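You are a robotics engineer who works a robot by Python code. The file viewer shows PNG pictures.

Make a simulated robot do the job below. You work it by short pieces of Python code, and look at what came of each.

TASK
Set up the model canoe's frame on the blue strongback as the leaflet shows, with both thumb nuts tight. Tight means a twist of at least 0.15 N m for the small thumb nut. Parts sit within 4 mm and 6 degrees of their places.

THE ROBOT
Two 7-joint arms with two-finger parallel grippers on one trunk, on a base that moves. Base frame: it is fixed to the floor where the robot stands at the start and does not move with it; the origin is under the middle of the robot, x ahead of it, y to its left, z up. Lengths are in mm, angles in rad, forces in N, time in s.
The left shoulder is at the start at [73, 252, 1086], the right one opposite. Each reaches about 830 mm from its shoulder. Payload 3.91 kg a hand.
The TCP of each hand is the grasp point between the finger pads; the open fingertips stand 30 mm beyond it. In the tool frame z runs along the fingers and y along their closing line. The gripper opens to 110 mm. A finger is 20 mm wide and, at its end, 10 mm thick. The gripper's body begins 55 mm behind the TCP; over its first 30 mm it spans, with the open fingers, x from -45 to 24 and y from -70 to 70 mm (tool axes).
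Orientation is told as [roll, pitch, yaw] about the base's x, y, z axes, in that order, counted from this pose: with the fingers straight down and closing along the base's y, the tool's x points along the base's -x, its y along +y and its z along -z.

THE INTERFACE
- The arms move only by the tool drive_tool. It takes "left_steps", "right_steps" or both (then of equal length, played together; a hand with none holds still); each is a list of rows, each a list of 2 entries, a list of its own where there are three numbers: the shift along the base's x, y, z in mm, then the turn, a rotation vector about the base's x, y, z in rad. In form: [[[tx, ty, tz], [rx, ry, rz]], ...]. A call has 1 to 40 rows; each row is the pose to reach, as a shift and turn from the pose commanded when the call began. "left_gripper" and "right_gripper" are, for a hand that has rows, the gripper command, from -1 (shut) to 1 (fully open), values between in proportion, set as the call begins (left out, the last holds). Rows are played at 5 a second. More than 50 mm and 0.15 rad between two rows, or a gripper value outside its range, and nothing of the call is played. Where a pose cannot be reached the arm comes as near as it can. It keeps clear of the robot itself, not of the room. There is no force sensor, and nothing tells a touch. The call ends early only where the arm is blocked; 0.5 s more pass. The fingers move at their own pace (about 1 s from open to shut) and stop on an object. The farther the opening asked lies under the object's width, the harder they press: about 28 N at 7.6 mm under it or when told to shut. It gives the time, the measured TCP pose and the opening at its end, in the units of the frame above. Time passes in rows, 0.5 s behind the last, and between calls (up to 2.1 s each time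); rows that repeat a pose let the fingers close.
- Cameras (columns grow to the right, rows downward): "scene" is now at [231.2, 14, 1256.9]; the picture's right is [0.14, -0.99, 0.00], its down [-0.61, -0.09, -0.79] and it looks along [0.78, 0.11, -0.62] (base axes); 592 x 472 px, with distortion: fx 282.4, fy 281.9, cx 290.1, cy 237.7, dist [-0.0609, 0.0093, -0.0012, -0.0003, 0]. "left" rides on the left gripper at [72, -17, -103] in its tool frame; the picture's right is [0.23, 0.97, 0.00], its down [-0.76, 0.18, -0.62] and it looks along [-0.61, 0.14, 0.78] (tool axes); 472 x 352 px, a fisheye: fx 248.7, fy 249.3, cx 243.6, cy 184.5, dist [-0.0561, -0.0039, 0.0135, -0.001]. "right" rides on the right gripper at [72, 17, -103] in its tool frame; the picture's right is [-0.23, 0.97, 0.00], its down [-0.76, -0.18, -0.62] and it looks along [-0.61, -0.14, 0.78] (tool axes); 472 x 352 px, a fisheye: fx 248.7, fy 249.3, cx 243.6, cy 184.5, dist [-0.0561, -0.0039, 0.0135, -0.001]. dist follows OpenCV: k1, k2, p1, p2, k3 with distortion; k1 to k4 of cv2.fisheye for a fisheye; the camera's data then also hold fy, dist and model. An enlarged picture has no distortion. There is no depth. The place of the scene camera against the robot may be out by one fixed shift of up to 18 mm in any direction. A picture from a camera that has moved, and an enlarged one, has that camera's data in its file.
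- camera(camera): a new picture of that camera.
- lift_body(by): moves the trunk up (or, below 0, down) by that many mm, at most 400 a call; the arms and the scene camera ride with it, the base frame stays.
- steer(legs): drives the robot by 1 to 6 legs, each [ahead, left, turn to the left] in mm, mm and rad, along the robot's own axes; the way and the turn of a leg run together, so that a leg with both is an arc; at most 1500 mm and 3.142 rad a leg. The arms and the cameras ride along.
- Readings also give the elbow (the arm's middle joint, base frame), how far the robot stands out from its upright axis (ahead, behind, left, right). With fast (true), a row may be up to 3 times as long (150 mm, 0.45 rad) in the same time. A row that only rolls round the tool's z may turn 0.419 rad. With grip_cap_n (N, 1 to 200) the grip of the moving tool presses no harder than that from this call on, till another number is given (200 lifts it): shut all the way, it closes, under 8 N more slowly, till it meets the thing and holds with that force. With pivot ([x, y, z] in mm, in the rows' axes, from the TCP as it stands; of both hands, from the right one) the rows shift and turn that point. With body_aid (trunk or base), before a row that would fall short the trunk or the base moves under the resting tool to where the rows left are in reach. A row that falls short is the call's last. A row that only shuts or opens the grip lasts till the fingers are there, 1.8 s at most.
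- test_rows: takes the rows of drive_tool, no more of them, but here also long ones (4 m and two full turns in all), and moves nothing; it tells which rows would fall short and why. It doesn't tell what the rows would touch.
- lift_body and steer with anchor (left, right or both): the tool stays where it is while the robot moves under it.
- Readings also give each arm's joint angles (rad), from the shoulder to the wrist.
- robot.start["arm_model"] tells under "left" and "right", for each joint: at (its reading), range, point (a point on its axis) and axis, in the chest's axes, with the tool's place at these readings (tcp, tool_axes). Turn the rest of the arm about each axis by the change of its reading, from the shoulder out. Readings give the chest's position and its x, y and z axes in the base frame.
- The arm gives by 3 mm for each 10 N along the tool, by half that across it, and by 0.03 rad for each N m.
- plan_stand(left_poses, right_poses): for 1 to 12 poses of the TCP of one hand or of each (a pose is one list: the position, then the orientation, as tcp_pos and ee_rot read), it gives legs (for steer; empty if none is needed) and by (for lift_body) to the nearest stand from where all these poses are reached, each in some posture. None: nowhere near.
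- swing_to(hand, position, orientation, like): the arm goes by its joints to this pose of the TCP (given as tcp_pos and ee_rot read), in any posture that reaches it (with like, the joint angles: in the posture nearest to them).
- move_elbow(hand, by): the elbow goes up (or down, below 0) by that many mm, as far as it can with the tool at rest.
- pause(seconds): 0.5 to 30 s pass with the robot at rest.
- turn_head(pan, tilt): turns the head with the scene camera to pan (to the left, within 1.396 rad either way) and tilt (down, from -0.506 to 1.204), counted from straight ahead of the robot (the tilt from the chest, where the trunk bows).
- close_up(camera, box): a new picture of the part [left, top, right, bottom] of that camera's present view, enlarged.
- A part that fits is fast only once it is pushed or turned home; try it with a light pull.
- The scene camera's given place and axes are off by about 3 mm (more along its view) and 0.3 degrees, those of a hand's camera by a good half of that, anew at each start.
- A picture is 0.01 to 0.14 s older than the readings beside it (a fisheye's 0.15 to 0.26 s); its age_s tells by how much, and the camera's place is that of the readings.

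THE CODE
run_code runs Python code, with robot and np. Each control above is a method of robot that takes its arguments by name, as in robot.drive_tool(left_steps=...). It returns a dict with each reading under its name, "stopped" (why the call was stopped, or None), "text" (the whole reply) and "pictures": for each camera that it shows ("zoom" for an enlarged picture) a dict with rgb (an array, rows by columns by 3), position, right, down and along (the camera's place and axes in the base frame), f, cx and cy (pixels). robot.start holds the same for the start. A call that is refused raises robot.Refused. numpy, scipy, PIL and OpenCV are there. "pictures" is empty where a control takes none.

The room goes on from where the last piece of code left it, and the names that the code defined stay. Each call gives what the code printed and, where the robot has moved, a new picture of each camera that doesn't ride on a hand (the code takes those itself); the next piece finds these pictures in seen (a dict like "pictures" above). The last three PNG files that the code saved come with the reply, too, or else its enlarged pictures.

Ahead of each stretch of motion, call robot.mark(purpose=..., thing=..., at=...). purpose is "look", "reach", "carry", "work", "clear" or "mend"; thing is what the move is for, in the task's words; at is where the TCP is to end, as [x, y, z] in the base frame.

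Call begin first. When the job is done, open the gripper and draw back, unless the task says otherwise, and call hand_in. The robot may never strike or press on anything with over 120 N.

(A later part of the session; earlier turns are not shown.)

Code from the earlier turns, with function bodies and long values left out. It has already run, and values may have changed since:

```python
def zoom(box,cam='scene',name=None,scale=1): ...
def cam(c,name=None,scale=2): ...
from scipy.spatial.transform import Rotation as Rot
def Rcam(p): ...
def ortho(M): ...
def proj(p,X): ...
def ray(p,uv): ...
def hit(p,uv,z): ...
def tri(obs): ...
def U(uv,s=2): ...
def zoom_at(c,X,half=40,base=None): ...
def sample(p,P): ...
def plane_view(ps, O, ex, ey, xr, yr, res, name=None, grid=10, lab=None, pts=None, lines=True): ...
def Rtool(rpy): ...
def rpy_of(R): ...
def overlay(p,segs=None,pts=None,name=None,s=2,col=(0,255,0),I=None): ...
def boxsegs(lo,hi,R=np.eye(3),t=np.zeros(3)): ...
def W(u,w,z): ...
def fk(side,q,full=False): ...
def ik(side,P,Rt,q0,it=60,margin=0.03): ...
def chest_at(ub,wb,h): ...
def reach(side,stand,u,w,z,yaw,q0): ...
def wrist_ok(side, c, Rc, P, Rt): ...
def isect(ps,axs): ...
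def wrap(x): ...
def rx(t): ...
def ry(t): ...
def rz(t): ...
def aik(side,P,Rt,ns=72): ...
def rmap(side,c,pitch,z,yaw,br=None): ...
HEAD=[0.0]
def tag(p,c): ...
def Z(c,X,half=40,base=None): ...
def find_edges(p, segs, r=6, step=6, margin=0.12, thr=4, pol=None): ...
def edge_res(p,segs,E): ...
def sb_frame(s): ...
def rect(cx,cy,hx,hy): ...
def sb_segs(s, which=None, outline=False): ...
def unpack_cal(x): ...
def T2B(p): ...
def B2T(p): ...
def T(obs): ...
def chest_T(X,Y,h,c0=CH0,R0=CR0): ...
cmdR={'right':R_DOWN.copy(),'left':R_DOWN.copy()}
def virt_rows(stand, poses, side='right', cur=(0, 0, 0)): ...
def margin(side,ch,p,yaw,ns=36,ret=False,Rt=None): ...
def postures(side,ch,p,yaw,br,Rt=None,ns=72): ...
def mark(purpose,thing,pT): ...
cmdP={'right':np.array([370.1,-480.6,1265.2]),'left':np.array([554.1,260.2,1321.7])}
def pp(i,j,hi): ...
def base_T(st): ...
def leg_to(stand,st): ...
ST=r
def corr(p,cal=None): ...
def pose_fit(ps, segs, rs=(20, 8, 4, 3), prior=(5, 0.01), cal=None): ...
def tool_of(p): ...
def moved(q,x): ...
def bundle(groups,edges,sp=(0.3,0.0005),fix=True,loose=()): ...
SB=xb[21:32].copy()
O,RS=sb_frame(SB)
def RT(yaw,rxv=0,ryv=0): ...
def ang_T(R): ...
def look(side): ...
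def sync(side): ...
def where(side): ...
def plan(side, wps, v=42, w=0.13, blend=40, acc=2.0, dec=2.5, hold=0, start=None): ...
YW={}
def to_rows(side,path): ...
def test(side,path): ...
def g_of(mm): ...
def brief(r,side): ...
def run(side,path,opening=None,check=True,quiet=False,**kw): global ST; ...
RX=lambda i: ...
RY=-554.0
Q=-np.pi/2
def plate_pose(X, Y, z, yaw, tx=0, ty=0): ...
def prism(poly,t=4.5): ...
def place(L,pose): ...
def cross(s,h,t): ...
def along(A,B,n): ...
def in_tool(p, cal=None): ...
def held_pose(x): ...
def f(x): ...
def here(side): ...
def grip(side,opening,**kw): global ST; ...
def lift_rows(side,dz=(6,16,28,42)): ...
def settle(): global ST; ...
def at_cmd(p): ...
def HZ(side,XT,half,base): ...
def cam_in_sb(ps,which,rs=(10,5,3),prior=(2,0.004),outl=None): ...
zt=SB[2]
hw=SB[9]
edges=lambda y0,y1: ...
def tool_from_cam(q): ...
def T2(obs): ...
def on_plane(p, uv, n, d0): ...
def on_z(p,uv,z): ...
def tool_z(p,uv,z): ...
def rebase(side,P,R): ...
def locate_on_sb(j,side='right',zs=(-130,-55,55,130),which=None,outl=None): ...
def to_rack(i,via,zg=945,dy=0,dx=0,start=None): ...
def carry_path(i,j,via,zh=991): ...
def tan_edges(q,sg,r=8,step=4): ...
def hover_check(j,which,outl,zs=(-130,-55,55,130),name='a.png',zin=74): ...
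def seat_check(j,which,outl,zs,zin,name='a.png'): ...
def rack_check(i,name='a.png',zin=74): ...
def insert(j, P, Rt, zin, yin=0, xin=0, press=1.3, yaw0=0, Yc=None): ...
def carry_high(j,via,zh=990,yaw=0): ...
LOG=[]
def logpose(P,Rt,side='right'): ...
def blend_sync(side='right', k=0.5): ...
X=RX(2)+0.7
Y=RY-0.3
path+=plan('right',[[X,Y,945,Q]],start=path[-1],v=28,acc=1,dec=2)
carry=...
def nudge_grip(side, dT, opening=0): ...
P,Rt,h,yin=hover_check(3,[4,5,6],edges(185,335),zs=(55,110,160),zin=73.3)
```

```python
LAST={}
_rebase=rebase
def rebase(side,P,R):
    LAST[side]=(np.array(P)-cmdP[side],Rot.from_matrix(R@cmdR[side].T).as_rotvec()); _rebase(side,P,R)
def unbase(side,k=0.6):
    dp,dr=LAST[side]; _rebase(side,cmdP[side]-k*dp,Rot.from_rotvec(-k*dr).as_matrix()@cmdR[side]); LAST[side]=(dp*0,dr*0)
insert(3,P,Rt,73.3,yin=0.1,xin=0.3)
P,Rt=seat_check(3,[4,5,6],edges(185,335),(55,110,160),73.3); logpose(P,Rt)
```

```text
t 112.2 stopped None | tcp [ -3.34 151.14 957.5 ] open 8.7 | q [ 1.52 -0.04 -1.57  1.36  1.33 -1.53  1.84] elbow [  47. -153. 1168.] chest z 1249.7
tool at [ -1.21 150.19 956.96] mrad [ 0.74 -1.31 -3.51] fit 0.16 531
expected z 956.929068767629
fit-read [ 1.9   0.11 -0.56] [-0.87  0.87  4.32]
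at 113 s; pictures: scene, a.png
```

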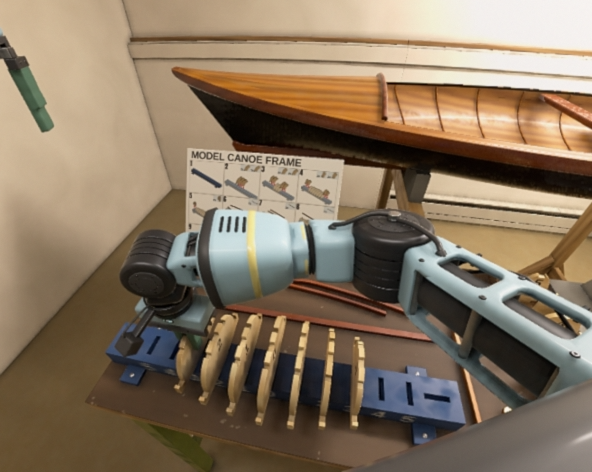

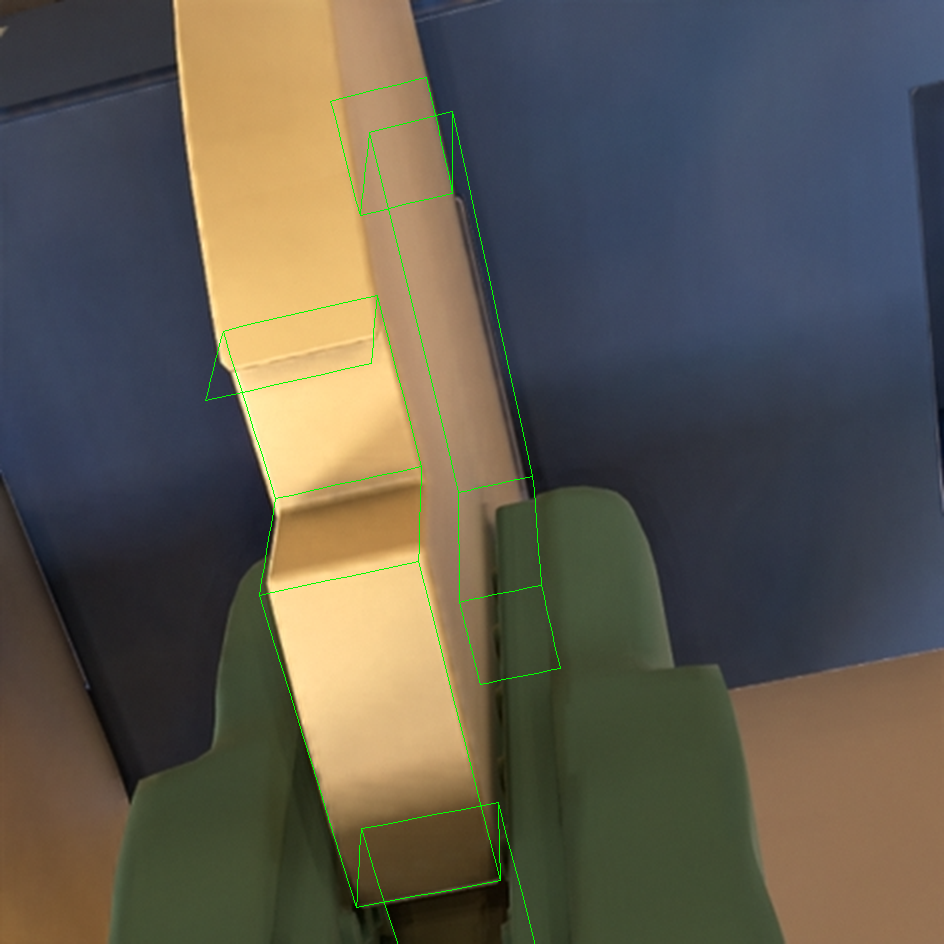

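```python
def resample(path,n,start):
    A=np.vstack([start,path]); t=np.linspace(0,len(path),n+1)[1:]
    return [np.array([np.interp(x,np.arange(len(A)),A[:,k]) for k in range(6)]) for x in t]
def run2(pr,pl,opening=None,openingL=None,check=True):
    global ST
    n=max(len(pr),len(pl)); pr=list(pr)+[pr[-1]]*(n-len(pr)); pl=list(pl)+[pl[-1]]*(n-len(pl))
    args=dict(right_steps=to_rows('right',pr),left_steps=to_rows('left',pl))
    if check:
        t=robot.test_rows(**args)['text']
        if 'short' in t: print('NOT RUN',t); raise RuntimeError('reach')
    if opening is not None: args['right_gripper']=g_of(opening)
    if openingL is not None: args['left_gripper']=g_of(openingL)
    r=robot.drive_tool(**args); ST=r
    for s,p in (('right',pr),('left',pl)): cmdP[s]=T2B(p[-1][:3]); cmdR[s]=RT(*p[-1][3:]); YW[s]=p[-1][3]
    if r['stopped']: print(r['text']); raise RuntimeError('stopped')
    brief(r,'right'); brief(r,'left'); return r
bT=base_T(ST); print(bT)
def rob2T(p,b=None):
    b=base_T(ST) if b is None else b; return rz(b[2])@np.array(p,float)+[b[0],b[1],0]
park=rob2T([270,450,1130]); print(park)
pl=plan('left',[[*park,bT[2]+0.3]],v=30,acc=3,dec=3); print(len(pl),test('left',pl))
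pr=to_rack(7,[[0,150,1025,0],[110,-290,1040,-0.9]],dx=0.7,zg=945); print(len(pr))
for j,i in ((4,7),(5,10)):
    s=[RX(i),RY,945,Q,0,0]
    c=plan('right',[[RX(i),RY,1010,Q],[RX(i)-3,-400,1075,Q],[110,-250,1095,Q+0.6],[8,50*j-30,1095,0],[0,50*j,1082,0],[0,50*j,957,0]],start=s)
    print(j,test('right',pr[::2]+c[::2]+c[-1:]))
```

```text
[-343.71 -107.97    0.44]
[-288.77  413.93 1130.  ]
17 every row is in reach
23
4 every row is in reach
5 right hand would fall short: row 25, 26, 27 (row 25: the arm would meet the robot's body; short by 45.0 mm and 0.017 rad; no clear posture reaches the last pose from here; it does with the base 100.0 mm ahead and 0.0 to the left; it does with the tool turned by [0.244, 0.105, 0.0] rad about the base axes; with body_aid the robot looks for a place from which the rows are in reach)
at 113 s; pictures: scene
```

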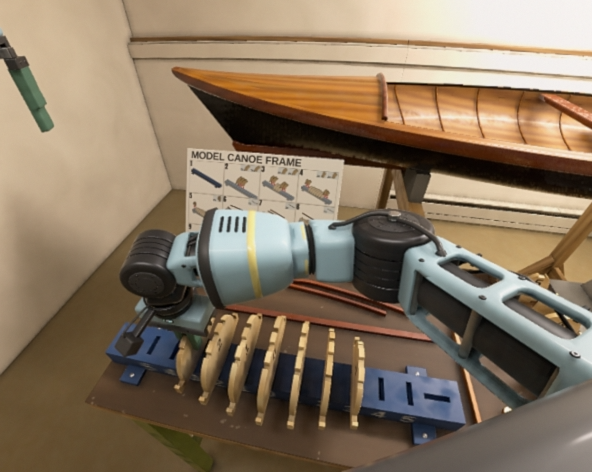

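```python
mark('clear','mould 3',[0,150,1015]); grip('right',22); unbase('right')
mark('reach','mould 4',[RX(7),RY,945])
pr=to_rack(7,[[0,150,1025,0],[110,-290,1040,-0.9]],dx=0.7,zg=945)
run2(pr,resample(pl,len(pr)-2,here('left'))); settle()
h=rack_check(7)
```

```text
t 113.2 stopped None | tcp [ -1.48 151.46 957.1 ] open 22.0 | q [ 1.52 -0.04 -1.58  1.36  1.33 -1.53  1.84] elbow [  50. -150. 1166.] chest z 1249.5
t 118.1 stopped None | tcp [ 166.73 -554.51  944.5 ] open 22.0 | q [ 1.37  1.74 -1.58  1.73  1.57 -1.17  1.99] elbow [-102. -639. 1257.] chest z 1249.4
t 118.1 stopped None | tcp [-292.25  412.73 1128.9 ] open 109.9 | q [ 2.2   1.72 -1.7   2.27 -1.42  1.84 -2.27] elbow [-587.  425. 1234.] chest z 1249.4
at 119 s; pictures: scene, a.png
```

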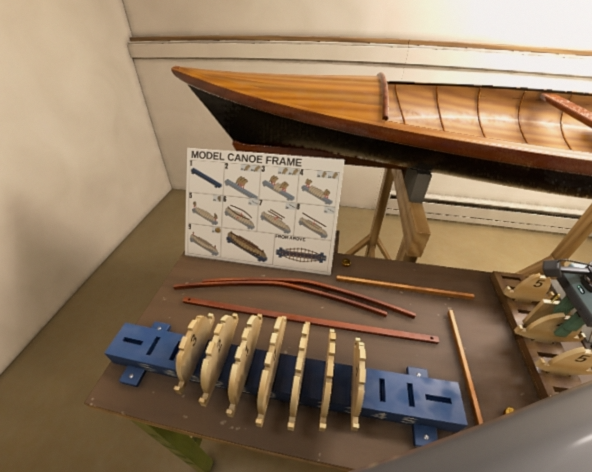

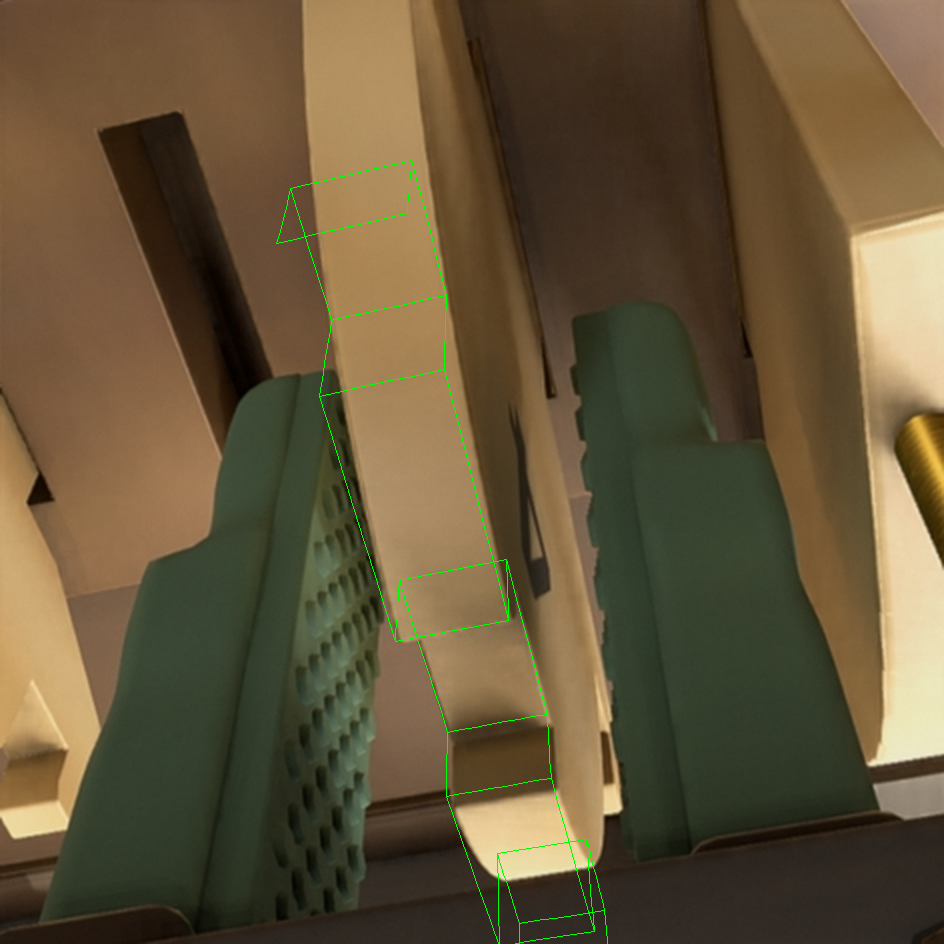

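```python
grip('right',0)
mark('carry','mould 4',[0,200,958])
path=carry_high(4,[[RX(7)-3,-420,1075,Q],[115,-250,1095,Q+0.6]],zh=989)
run('right',path); settle()
def end_edge(sg): return [[[-hw,sg*SB[10],zt],[hw,sg*SB[10],zt]]]
P,Rt,h,yin=hover_check(4,[5,6],edges(235,335)+end_edge(1),zs=(50,110),zin=73.7); logpose(P,Rt)
```

```text
t 119.2 stopped None | tcp [ 166.58 -554.34  944.3 ] open 8.9 | q [ 1.37  1.74 -1.58  1.73  1.57 -1.17  1.99] elbow [-103. -640. 1255.] chest z 1249.5
t 125.5 stopped None | tcp [ -0.51 199.76 988.8 ] open 8.9 | q [ 1.57 -0.21 -1.53  1.1   1.37 -1.56  1.75] elbow [  21. -106. 1188.] chest z 1251.4
tool at [  0.56 199.79 987.6 ] mrad [-2.77  1.99 -1.01] fit 0.18 368
tab y in hand 0.09 spread 0.03 40
tab end in T [  0.66 200.08 887.9 ]
fit-read [ 1.98  0.84 -1.08] [-0.45  6.07  3.6 ]
at 126 s; pictures: scene, a.png
```

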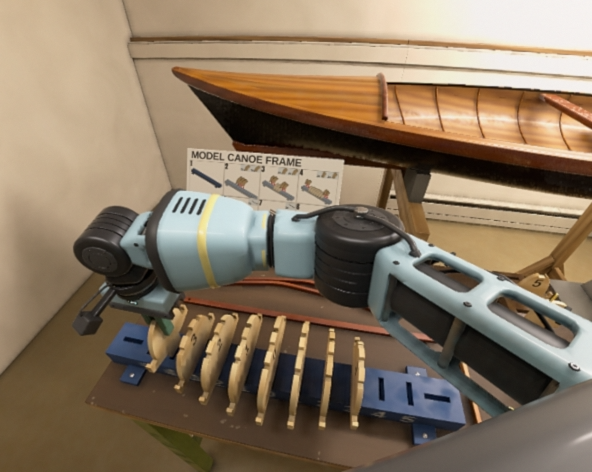

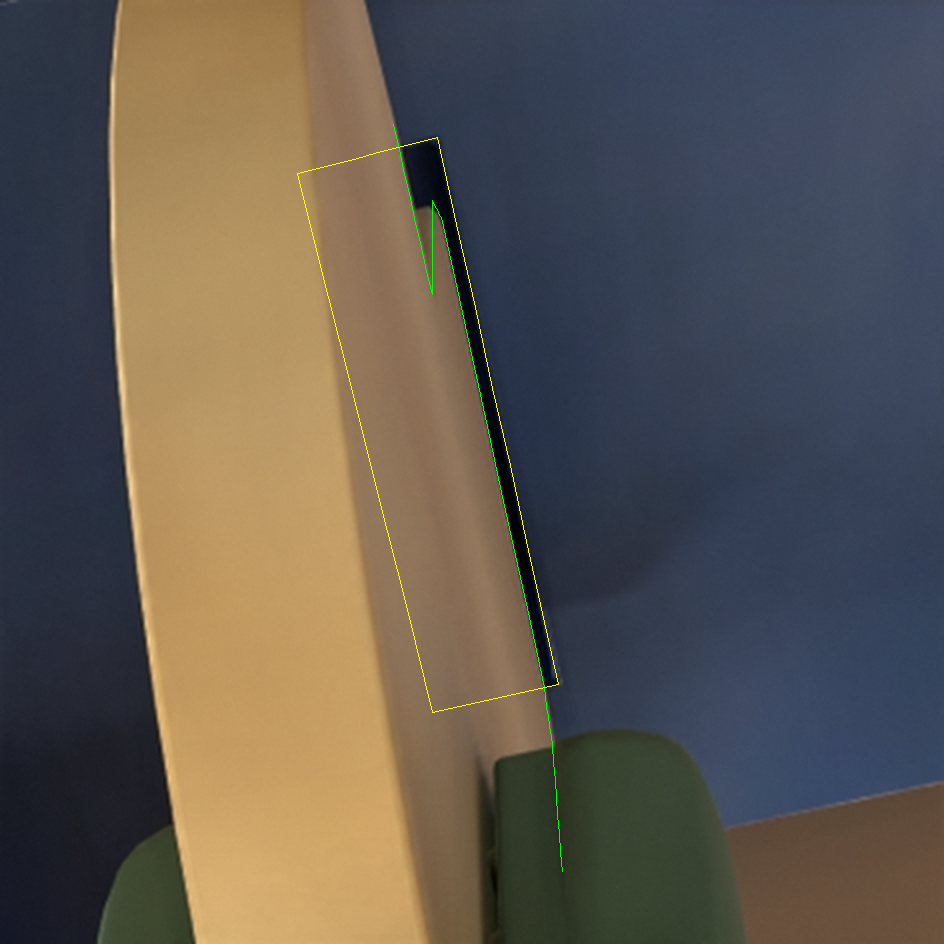

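```python
insert(4,P,Rt,73.7,yin=0.09,xin=0.3)
P,Rt=seat_check(4,[5,6],edges(235,335)+end_edge(1),(50,110),73.7); logpose(P,Rt)
```

```text
t 127.8 stopped None | tcp [ -1.73 199.93 957.6 ] open 8.9 | q [ 1.53 -0.21 -1.58  1.07  1.35 -1.51  1.74] elbow [  19. -104. 1175.] chest z 1251.3
tool at [ -0.44 200.03 957.3 ] mrad [-3.31 -1.31 -3.52] fit 0.15 359
expected z 957.3290687676291
fit-read [ 1.25  0.96 -0.04] [-1.07  1.56  2.13]
at 128 s; pictures: scene, a.png
```

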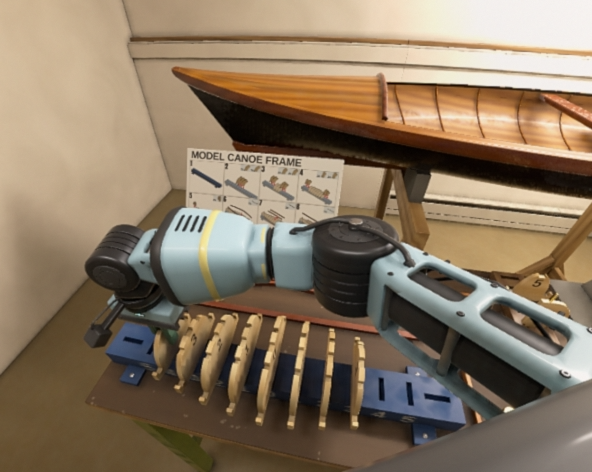

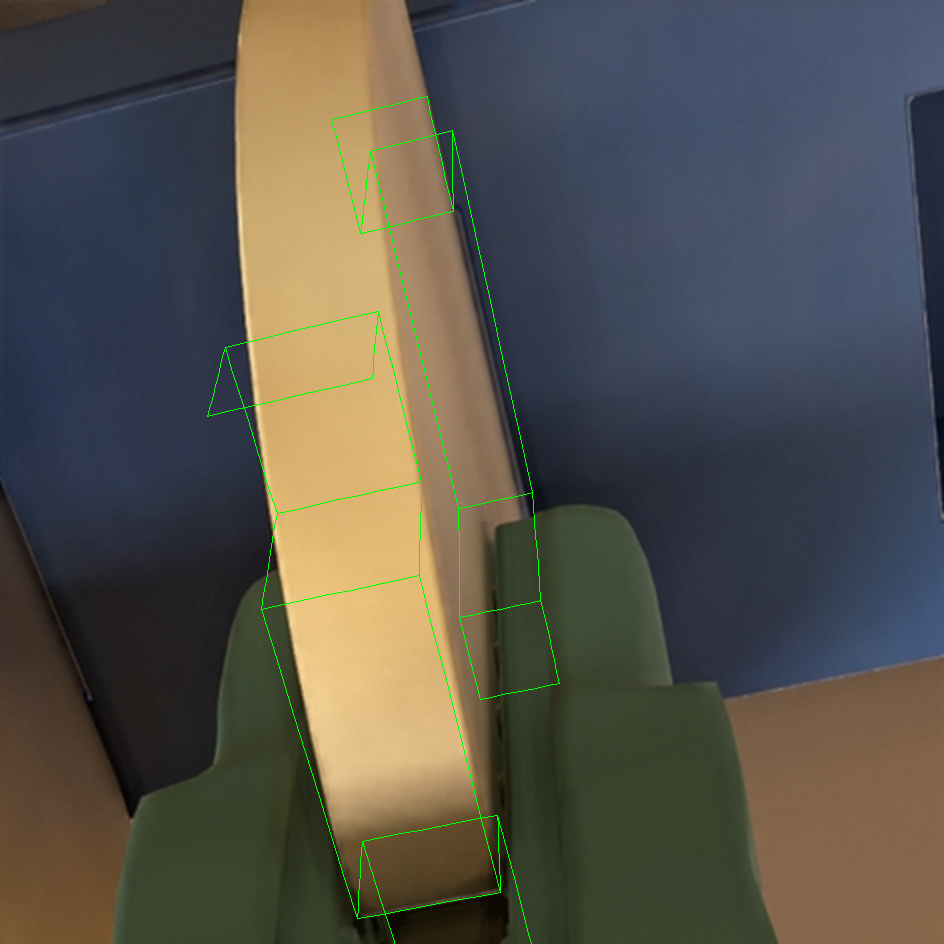

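```python
mark('clear','mould 4',[0,200,1015]); grip('right',22); unbase('right')
mark('reach','mould 5',[RX(10),RY,945])
path=to_rack(10,[[0,200,1025,0],[170,-270,1040,-0.9]],dx=0.7,zg=945)
run('right',path); settle()
h=rack_check(10)
```

```text
t 128.9 stopped None | tcp [ -1.64 199.9  957.5 ] open 22.0 | q [ 1.54 -0.21 -1.58  1.07  1.35 -1.51  1.74] elbow [  19. -104. 1175.] chest z 1251.2
t 134.3 stopped None | tcp [ 275.06 -554.11  944.3 ] open 22.0 | q [ 1.37  1.43 -1.48  1.24  1.61 -1.28  1.81] elbow [ -20. -591. 1220.] chest z 1251.9
at 135 s; pictures: scene, a.png
```

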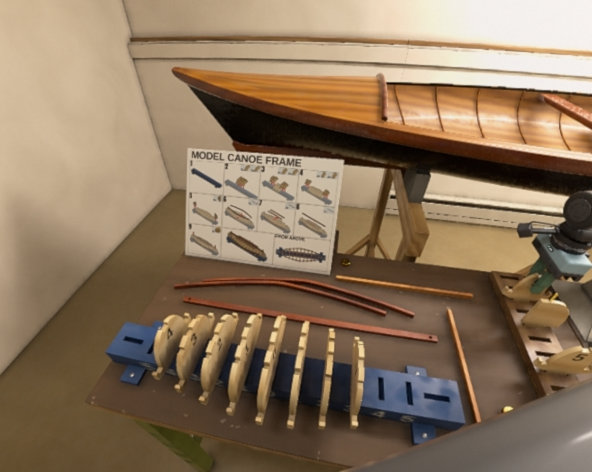

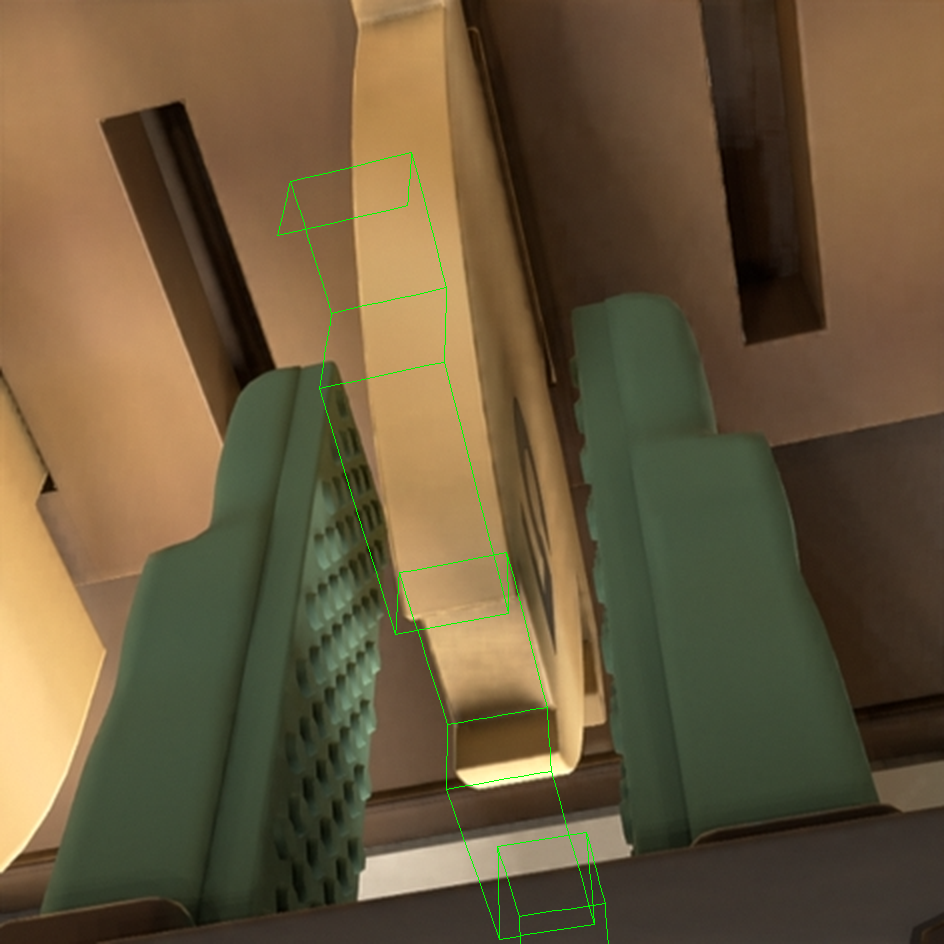

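```python
def step_to(stand):
    global ST
    b0=np.array(ST['robot x, y, heading']); leg=leg_to(stand,ST); print('leg',leg)
    r=robot.steer(legs=[leg]); ST=r
    if r['stopped']: print(r['text']); raise RuntimeError('steer stopped')
    b1=np.array(r['robot x, y, heading']); HEAD[0]=b1[2]
    for s in ('left','right'):
        _,P2,R2=look(s); P=(P2+np.array(r[s+'_tcp_pos']))/2
        R=Rot.concatenate([Rot.from_matrix(R2),Rot.from_matrix(Rtool(r[s+'_ee_rot']))]).mean().as_matrix()
        YW[s]=YW.get(s,0)+b1[2]-b0[2]; _rebase(s,P,R)
    print('base',base_T(r),'right',here('right'))
grip('right',0)
mark('carry','mould 5',[0,250,958])
s=here('right'); up=lift_rows('right')
path=up+plan('right',[[s[0],s[1],1010,Q],[RX(10)-10,-440,1070,Q+0.1],[170,-220,1095,Q+0.8],[80,130,1095,-0.015]],blend=[20,60,80],start=up[-1],acc=1,dec=3)
run('right',path)
step_to((-420,-5,0.45))
```

```text
t 135.6 stopped None | tcp [ 275.08 -554.34  944.4 ] open 8.5 | q [ 1.37  1.43 -1.47  1.24  1.61 -1.28  1.81] elbow [ -16. -596. 1224.] chest z 1251.9
t 141.0 stopped None | tcp [  78.49  131.23 1096.9 ] open 8.5 | q [ 1.74  0.04 -1.41  1.27  1.5  -1.72  1.67] elbow [  76. -174. 1244.] chest z 1251.4
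leg [-24.81334363205457, 125.73076275976817, 0.01447668375869049]
base [-418.76    0.51    0.46] right [  -2.37  241.47 1096.21    0.     -0.     -0.  ]
at 143 s; pictures: scene
```

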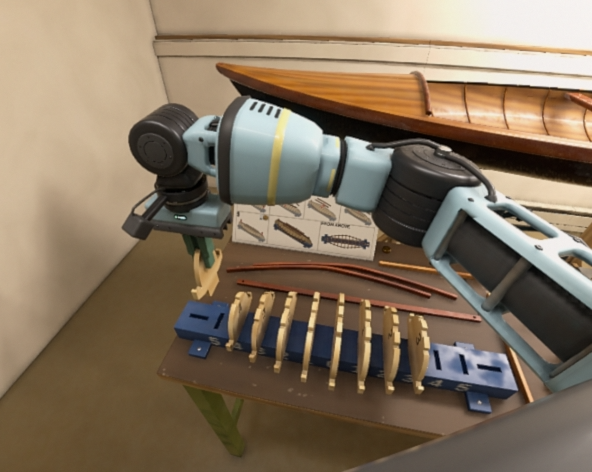

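```python
path=plan('right',[[0,250,1070,0],[0,250,990,0]],blend=20,acc=1.5,dec=3.5)
run('right',path); settle()
P,Rt,h,yin=hover_check(5,[6],edges(275,335)+end_edge(1),zs=(45,70),zin=73.7); logpose(P,Rt)
```

```text
t 144.4 stopped None | tcp [  1.21 250.13 988.9 ] open 8.5 | q [ 1.58  0.02 -1.51  1.21  1.38 -1.56  1.63] elbow [ -14.  -57. 1188.] chest z 1250.9
tool at [  1.56 250.29 989.12] mrad [0.73 5.71 1.21] fit 0.13 386
tab y in hand 0.07 spread 0.03 40
tab end in T [  1.44 250.93 889.42]
fit-read [ 0.94  0.5  -0.7 ] [-1.22  3.84  1.5 ]
at 145 s; pictures: scene, a.png
```

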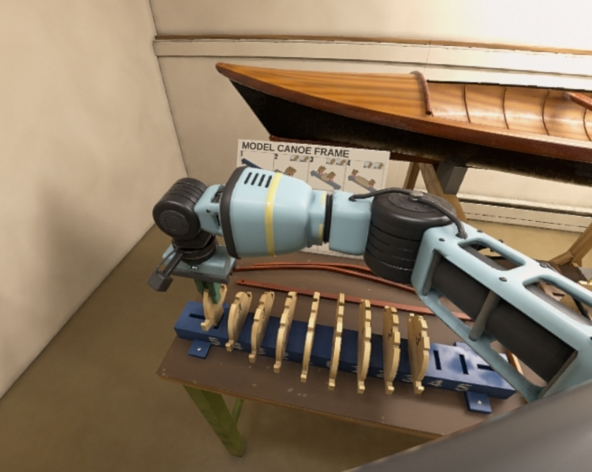

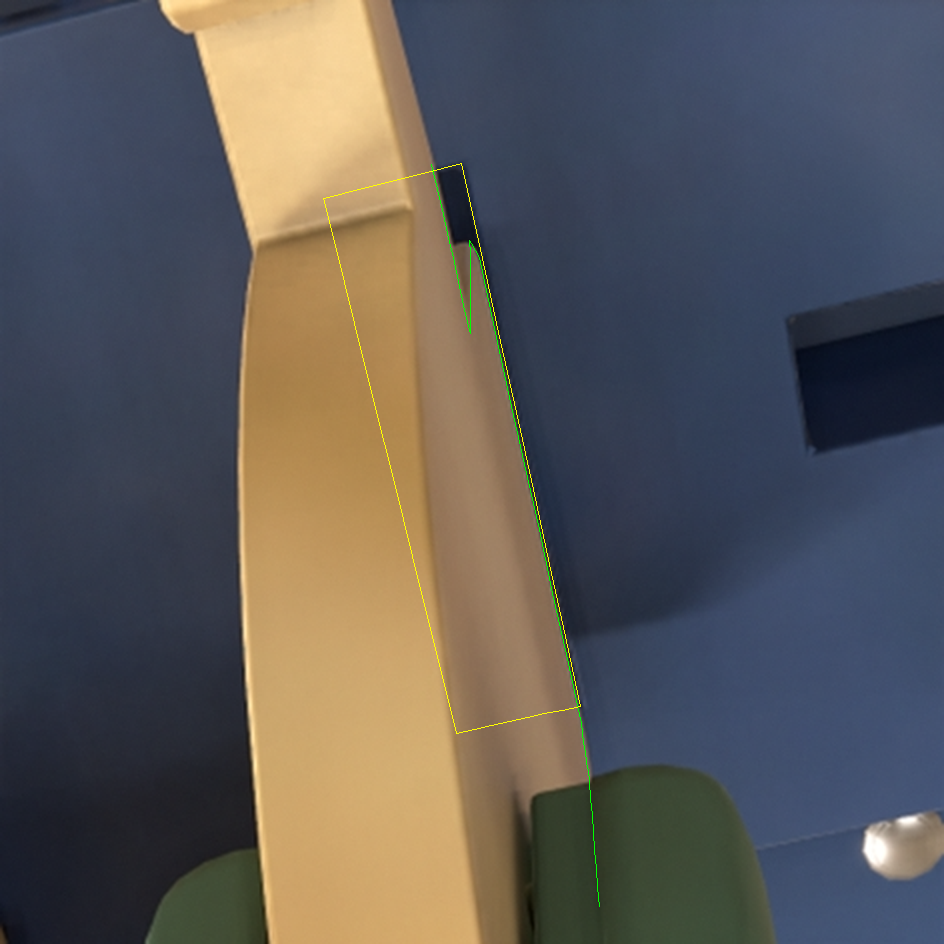

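```python
insert(5,P,Rt,73.7,yin=0.07,xin=0.1)
P,Rt=seat_check(5,[6],edges(275,335)+end_edge(1),(45,70),73.7); logpose(P,Rt)
```

```text
t 146.8 stopped None | tcp [ -2.99 249.35 958.1 ] open 8.5 | q [ 1.53  0.01 -1.53  1.19  1.34 -1.51  1.62] elbow [ -12.  -58. 1168.] chest z 1250.7
tool at [ -0.47 249.84 958.12] mrad [ 0.94  2.41 -3.05] fit 0.26 405
expected z 957.3290687676291
fit-read [ 1.51  0.73 -0.6 ] [-0.71  1.82  1.27]
at 147 s; pictures: scene, a.png
```

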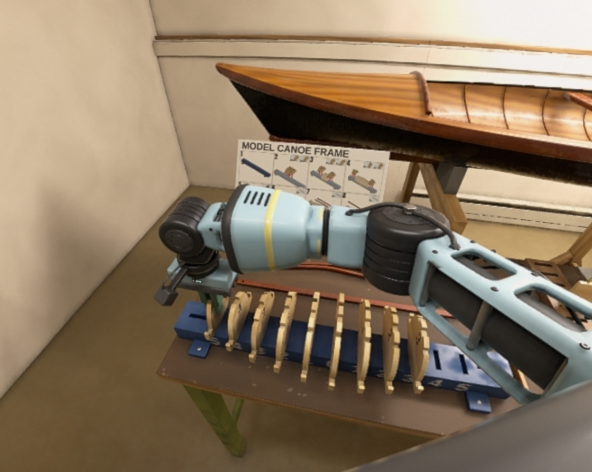

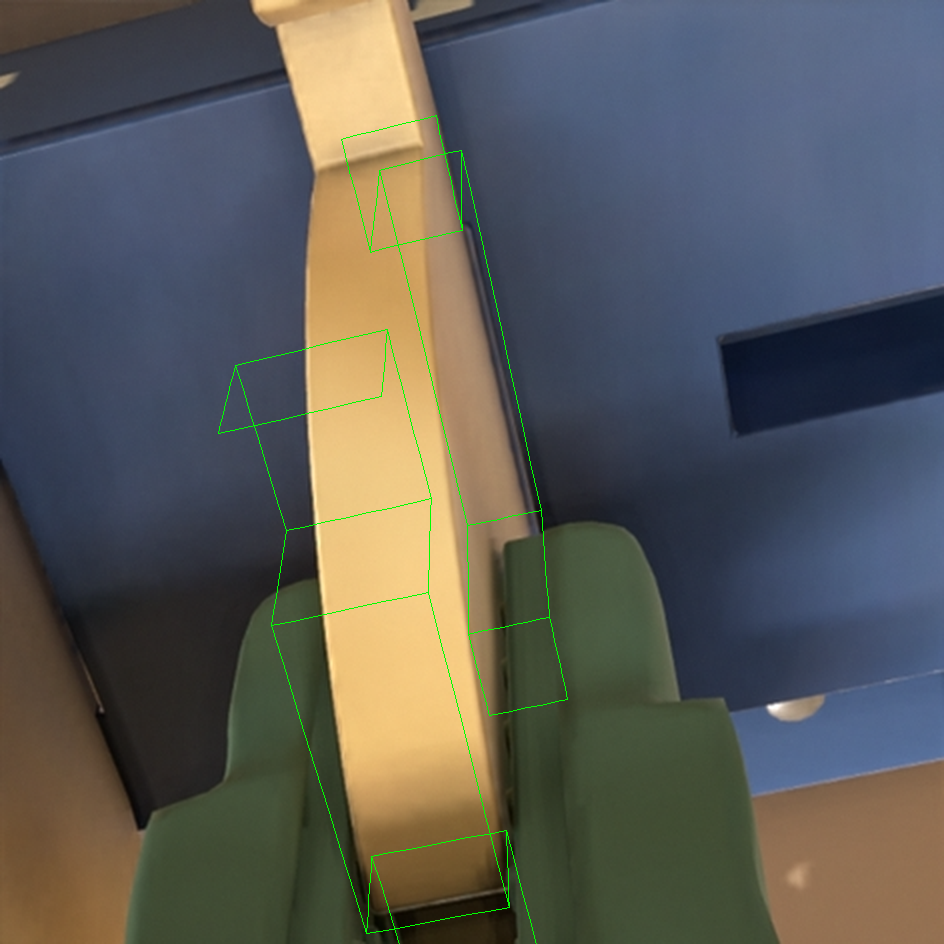

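```python
mark('clear','mould 5',[0,250,1015]); grip('right',22); unbase('right',0.8)
mark('reach','mould 4',[RX(3),RY,945])
path=to_rack(3,[[0,250,1025,0],[35,-200,1035,-0.95]],dx=0.7,zg=945)
run('right',path); settle()
h=rack_check(3)
```

```text
t 147.9 stopped None | tcp [ -2.46 249.35 957.5 ] open 22.7 | q [ 1.53  0.01 -1.54  1.19  1.34 -1.51  1.63] elbow [ -14.  -60. 1170.] chest z 1251.0
t 153.1 stopped None | tcp [  24.05 -554.64  944.5 ] open 22.7 | q [ 1.46  1.99 -1.76  1.67  1.66 -1.1   1.67] elbow [-253. -554. 1274.] chest z 1250.8
at 154 s; pictures: scene, a.png
```

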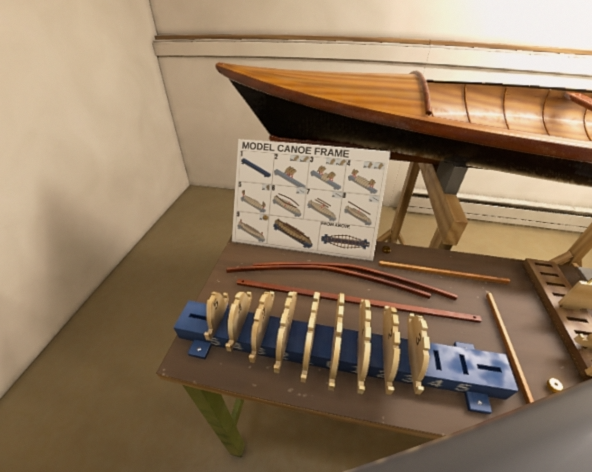

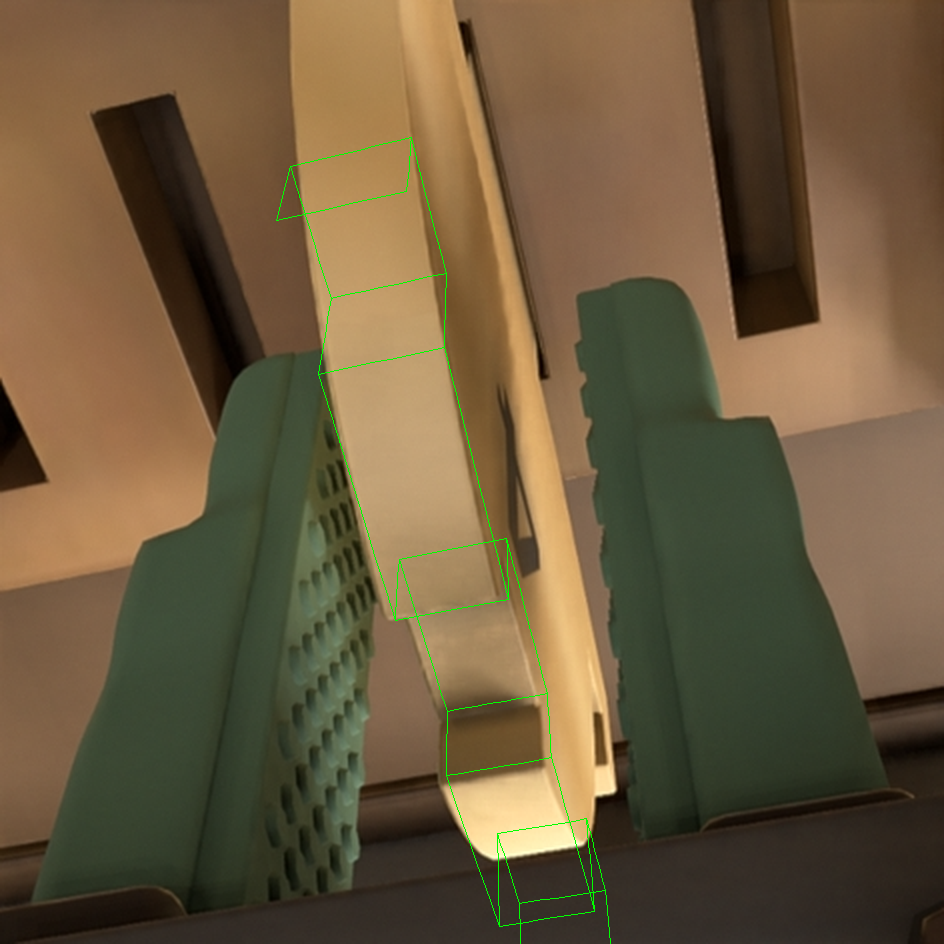

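```python
grip('right',0)
mark('carry','mould 4',[0,-200,958])
path=carry_path(3,-4,[[RX(3),-490,1012,Q],[8,-235,1012,0],[0,-200,1003,0]],zh=990)
run('right',path); settle()
P,Rt,h,yin=hover_check(-4,[-6,-5],edges(-335,-240)+end_edge(-1),zs=(-110,-55),zin=73.7); logpose(P,Rt)
```

```text
t 154.2 stopped None | tcp [  23.85 -554.34  944.8 ] open 8.8 | q [ 1.46  1.99 -1.76  1.67  1.65 -1.1   1.68] elbow [-253. -554. 1274.] chest z 1250.8
t 158.8 stopped None | tcp [  -0.82 -198.71  989.5 ] open 8.8 | q [ 1.35  1.46 -1.39  2.35  1.37 -1.44  1.36] elbow [ -93. -488. 1225.] chest z 1251.2
tool at [  -0.37 -198.6   989.14] mrad [-2.42 -2.4  -5.84] fit 0.29 400
tab y in hand -0.16 spread 0.02 40
tab end in T [   0.21 -198.99  889.45]
fit-read [-0.31  0.83 -0.37] [-3.02  1.29 -1.45]
at 159 s; pictures: scene, a.png
```

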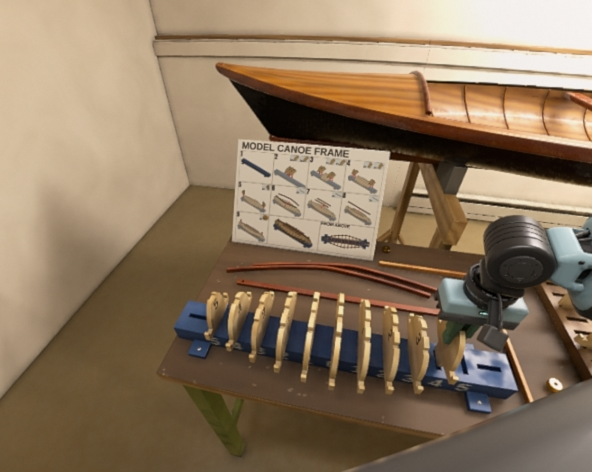

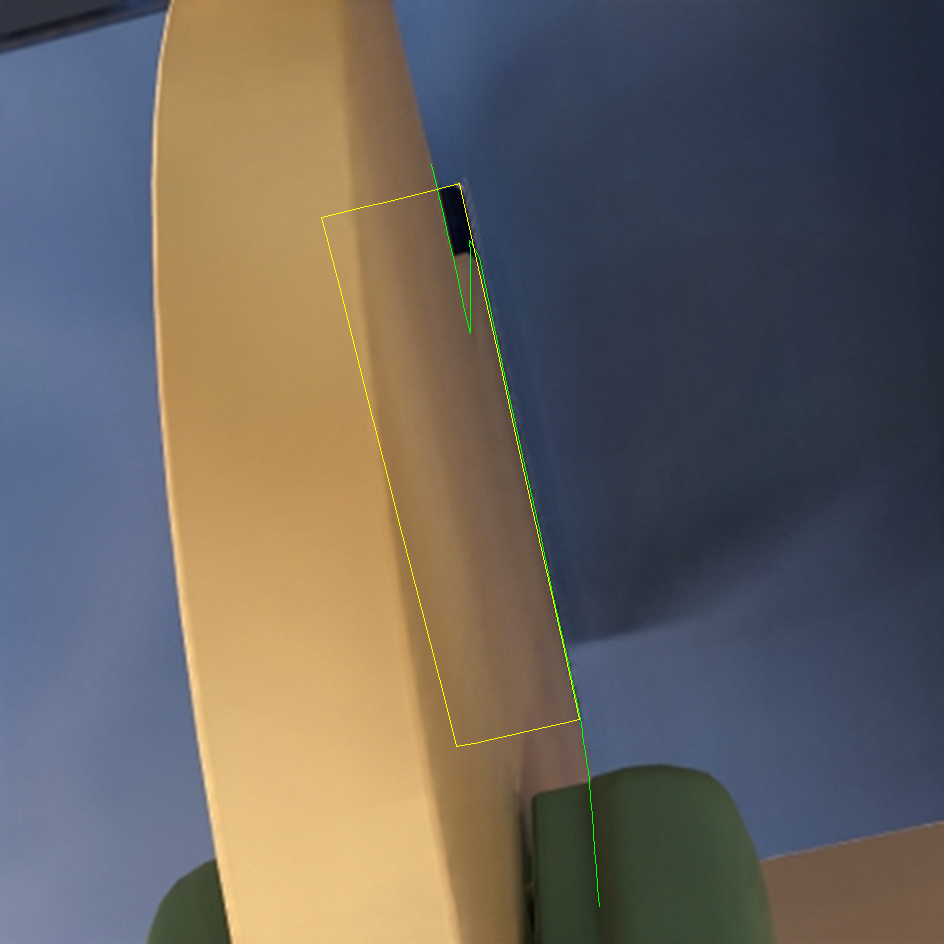

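```python
insert(-4,P,Rt,73.7,yin=-0.12,xin=0.7)
P,Rt=seat_check(-4,[-6,-5],edges(-335,-240)+end_edge(-1),(-110,-55),73.7); logpose(P,Rt)
```

```text
t 161.2 stopped None | tcp [  -0.63 -201.16  957.7 ] open 8.8 | q [ 1.28  1.44 -1.43  2.32  1.29 -1.37  1.36] elbow [ -92. -488. 1217.] chest z 1251.0
tool at [  -0.9  -200.15  957.71] mrad [-0.8  -0.29 -2.99] fit 0.34 393
expected z 957.3290687676291
fit-read [-0.29  0.56 -0.26] [-3.08 -0.21 -2.76]
at 162 s; pictures: scene, a.png
```

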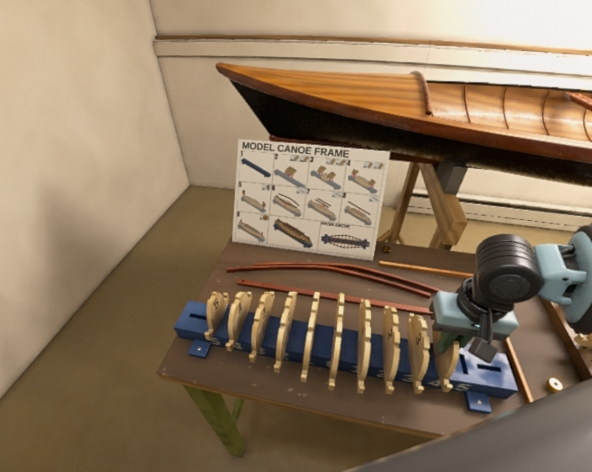

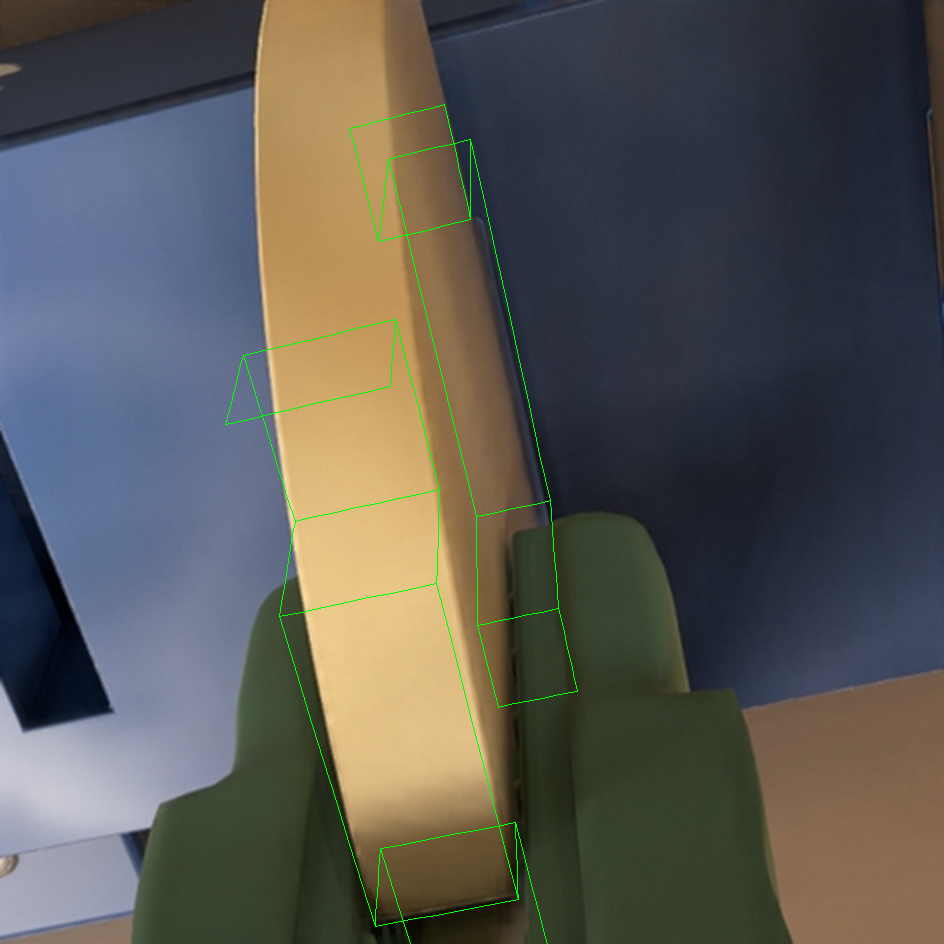

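```python
mark('clear','mould 4',[0,-200,1015]); grip('right',22); unbase('right',0.6)
mark('reach','mould 5',[RX(5),RY,945])
path=to_rack(5,[[0,-200,1025,0]],dx=0.7,zg=945)
run('right',path); settle()
h=rack_check(5)
```

```text
t 162.3 stopped None | tcp [   0.35 -201.67  957.1 ] open 21.9 | q [ 1.28  1.44 -1.43  2.32  1.29 -1.37  1.35] elbow [ -94. -489. 1217.] chest z 1251.2
t 166.4 stopped None | tcp [  95.77 -554.57  945.1 ] open 21.9 | q [ 1.41  1.79 -1.67  1.42  1.73 -1.15  1.62] elbow [-187. -538. 1255.] chest z 1250.3
at 167 s; pictures: scene, a.png
```

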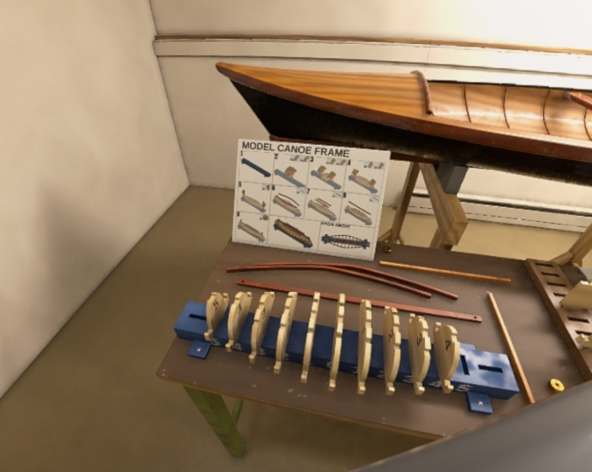

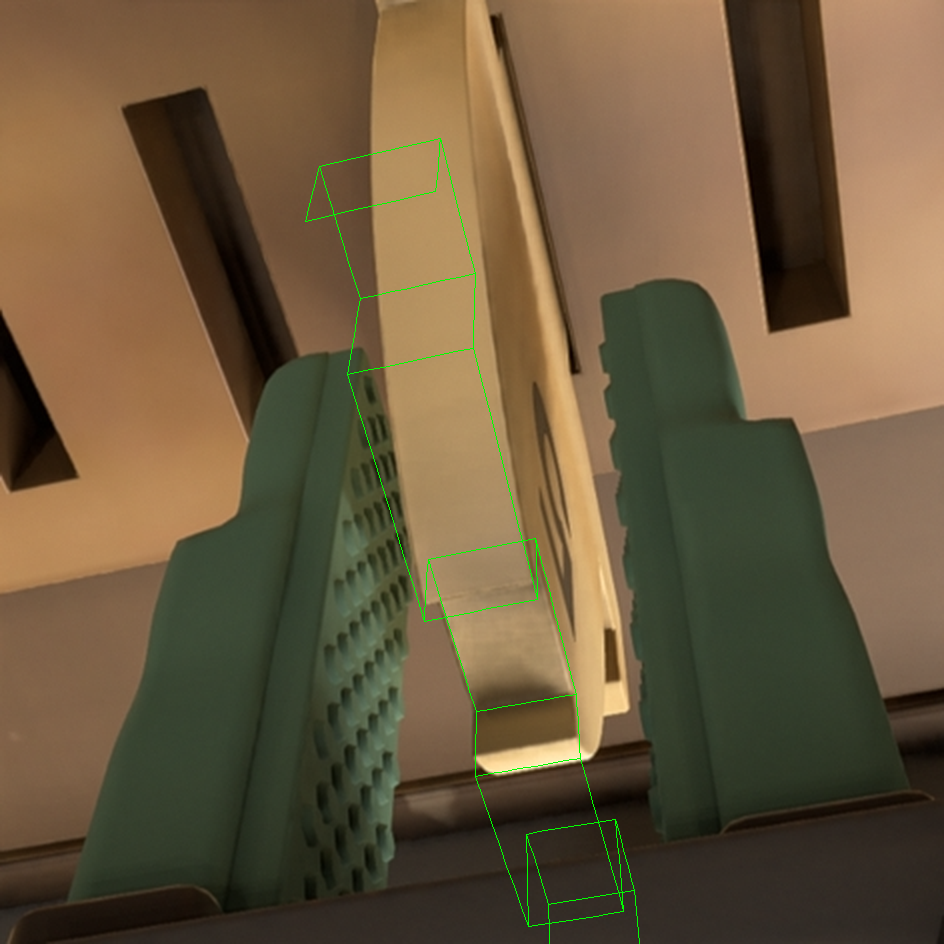

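```python
grip('right',0)
mark('carry','mould 5',[0,-250,958])
path=carry_path(5,-5,[[RX(5)-3,-530,1012,Q+0.1],[10,-285,1012,0],[0,-250,1003,0]],zh=990)
run('right',path); settle()
P,Rt,h,yin=hover_check(-5,[-6],edges(-335,-285)+end_edge(-1),zs=(-75,-50),zin=74); logpose(P,Rt)
```

```text
t 167.7 stopped None | tcp [  95.79 -554.25  945.5 ] open 8.8 | q [ 1.41  1.79 -1.66  1.42  1.72 -1.15  1.62] elbow [-187. -538. 1255.] chest z 1250.3
t 172.0 stopped None | tcp [   0.5  -250.64  989.8 ] open 8.8 | q [ 1.37  1.63 -1.44  2.35  1.41 -1.37  1.19] elbow [-142. -519. 1247.] chest z 1250.7
tool at [  -0.43 -249.79  989.79] mrad [-0.06 -3.14 -2.75] fit 0.17 359
tab y in hand -0.05 spread 0.02 40
tab end in T [  -0.16 -250.16  889.79]
fit-read [-0.87  0.92 -0.57] [-2.35 -3.85 -5.74]
at 173 s; pictures: scene, a.png
```

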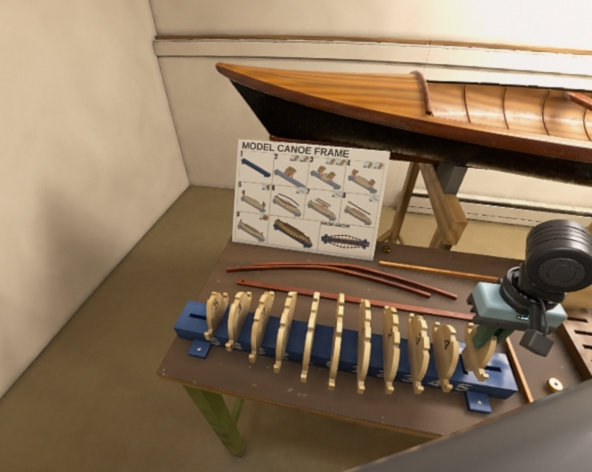

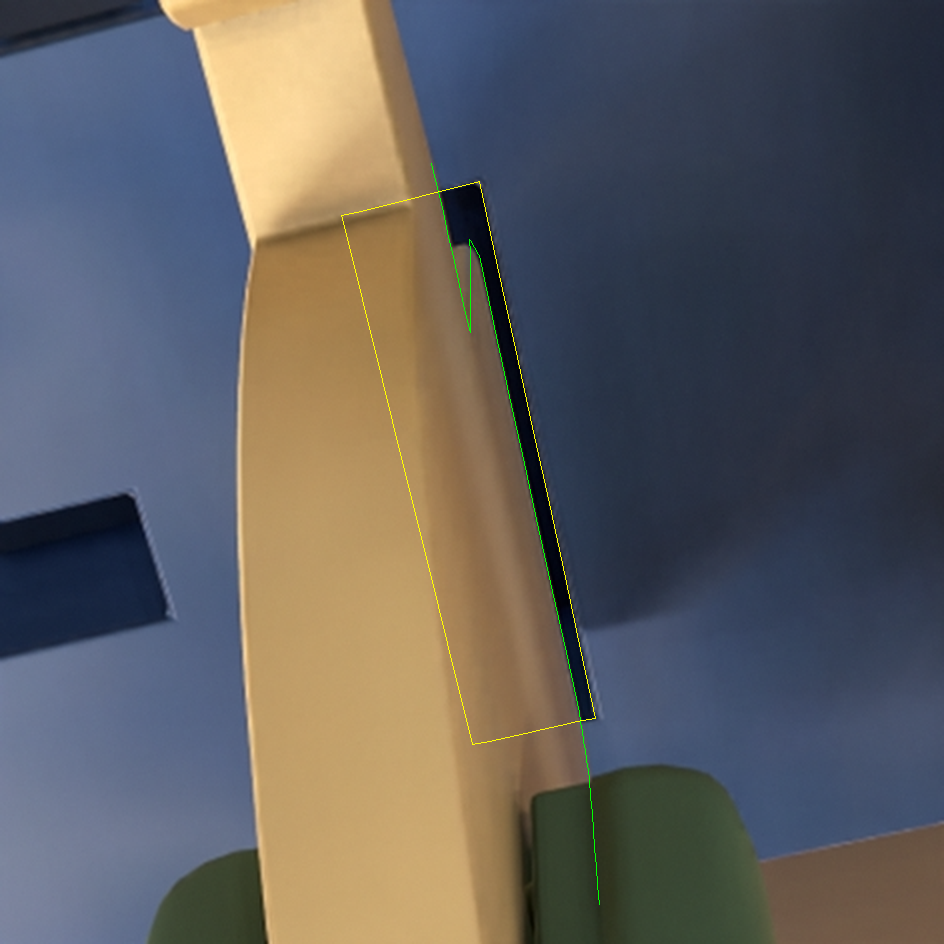

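```python
insert(-5,P,Rt,74,yin=-0.05,xin=0.3)
P,Rt=seat_check(-5,[-6],edges(-335,-285)+end_edge(-1),(-75,-50),74); logpose(P,Rt)
```

```text
t 174.4 stopped None | tcp [   0.02 -250.77  959.4 ] open 8.8 | q [ 1.31  1.6  -1.49  2.32  1.32 -1.29  1.2 ] elbow [-131. -514. 1239.] chest z 1250.2
tool at [  -0.53 -249.84  958.08] mrad [-0.53 -3.88 -3.2 ] fit 0.27 381
expected z 957.6290687676291
fit-read [-0.24  1.19 -1.02] [-1.76 -3.71 -3.25]
at 175 s; pictures: scene, a.png
```

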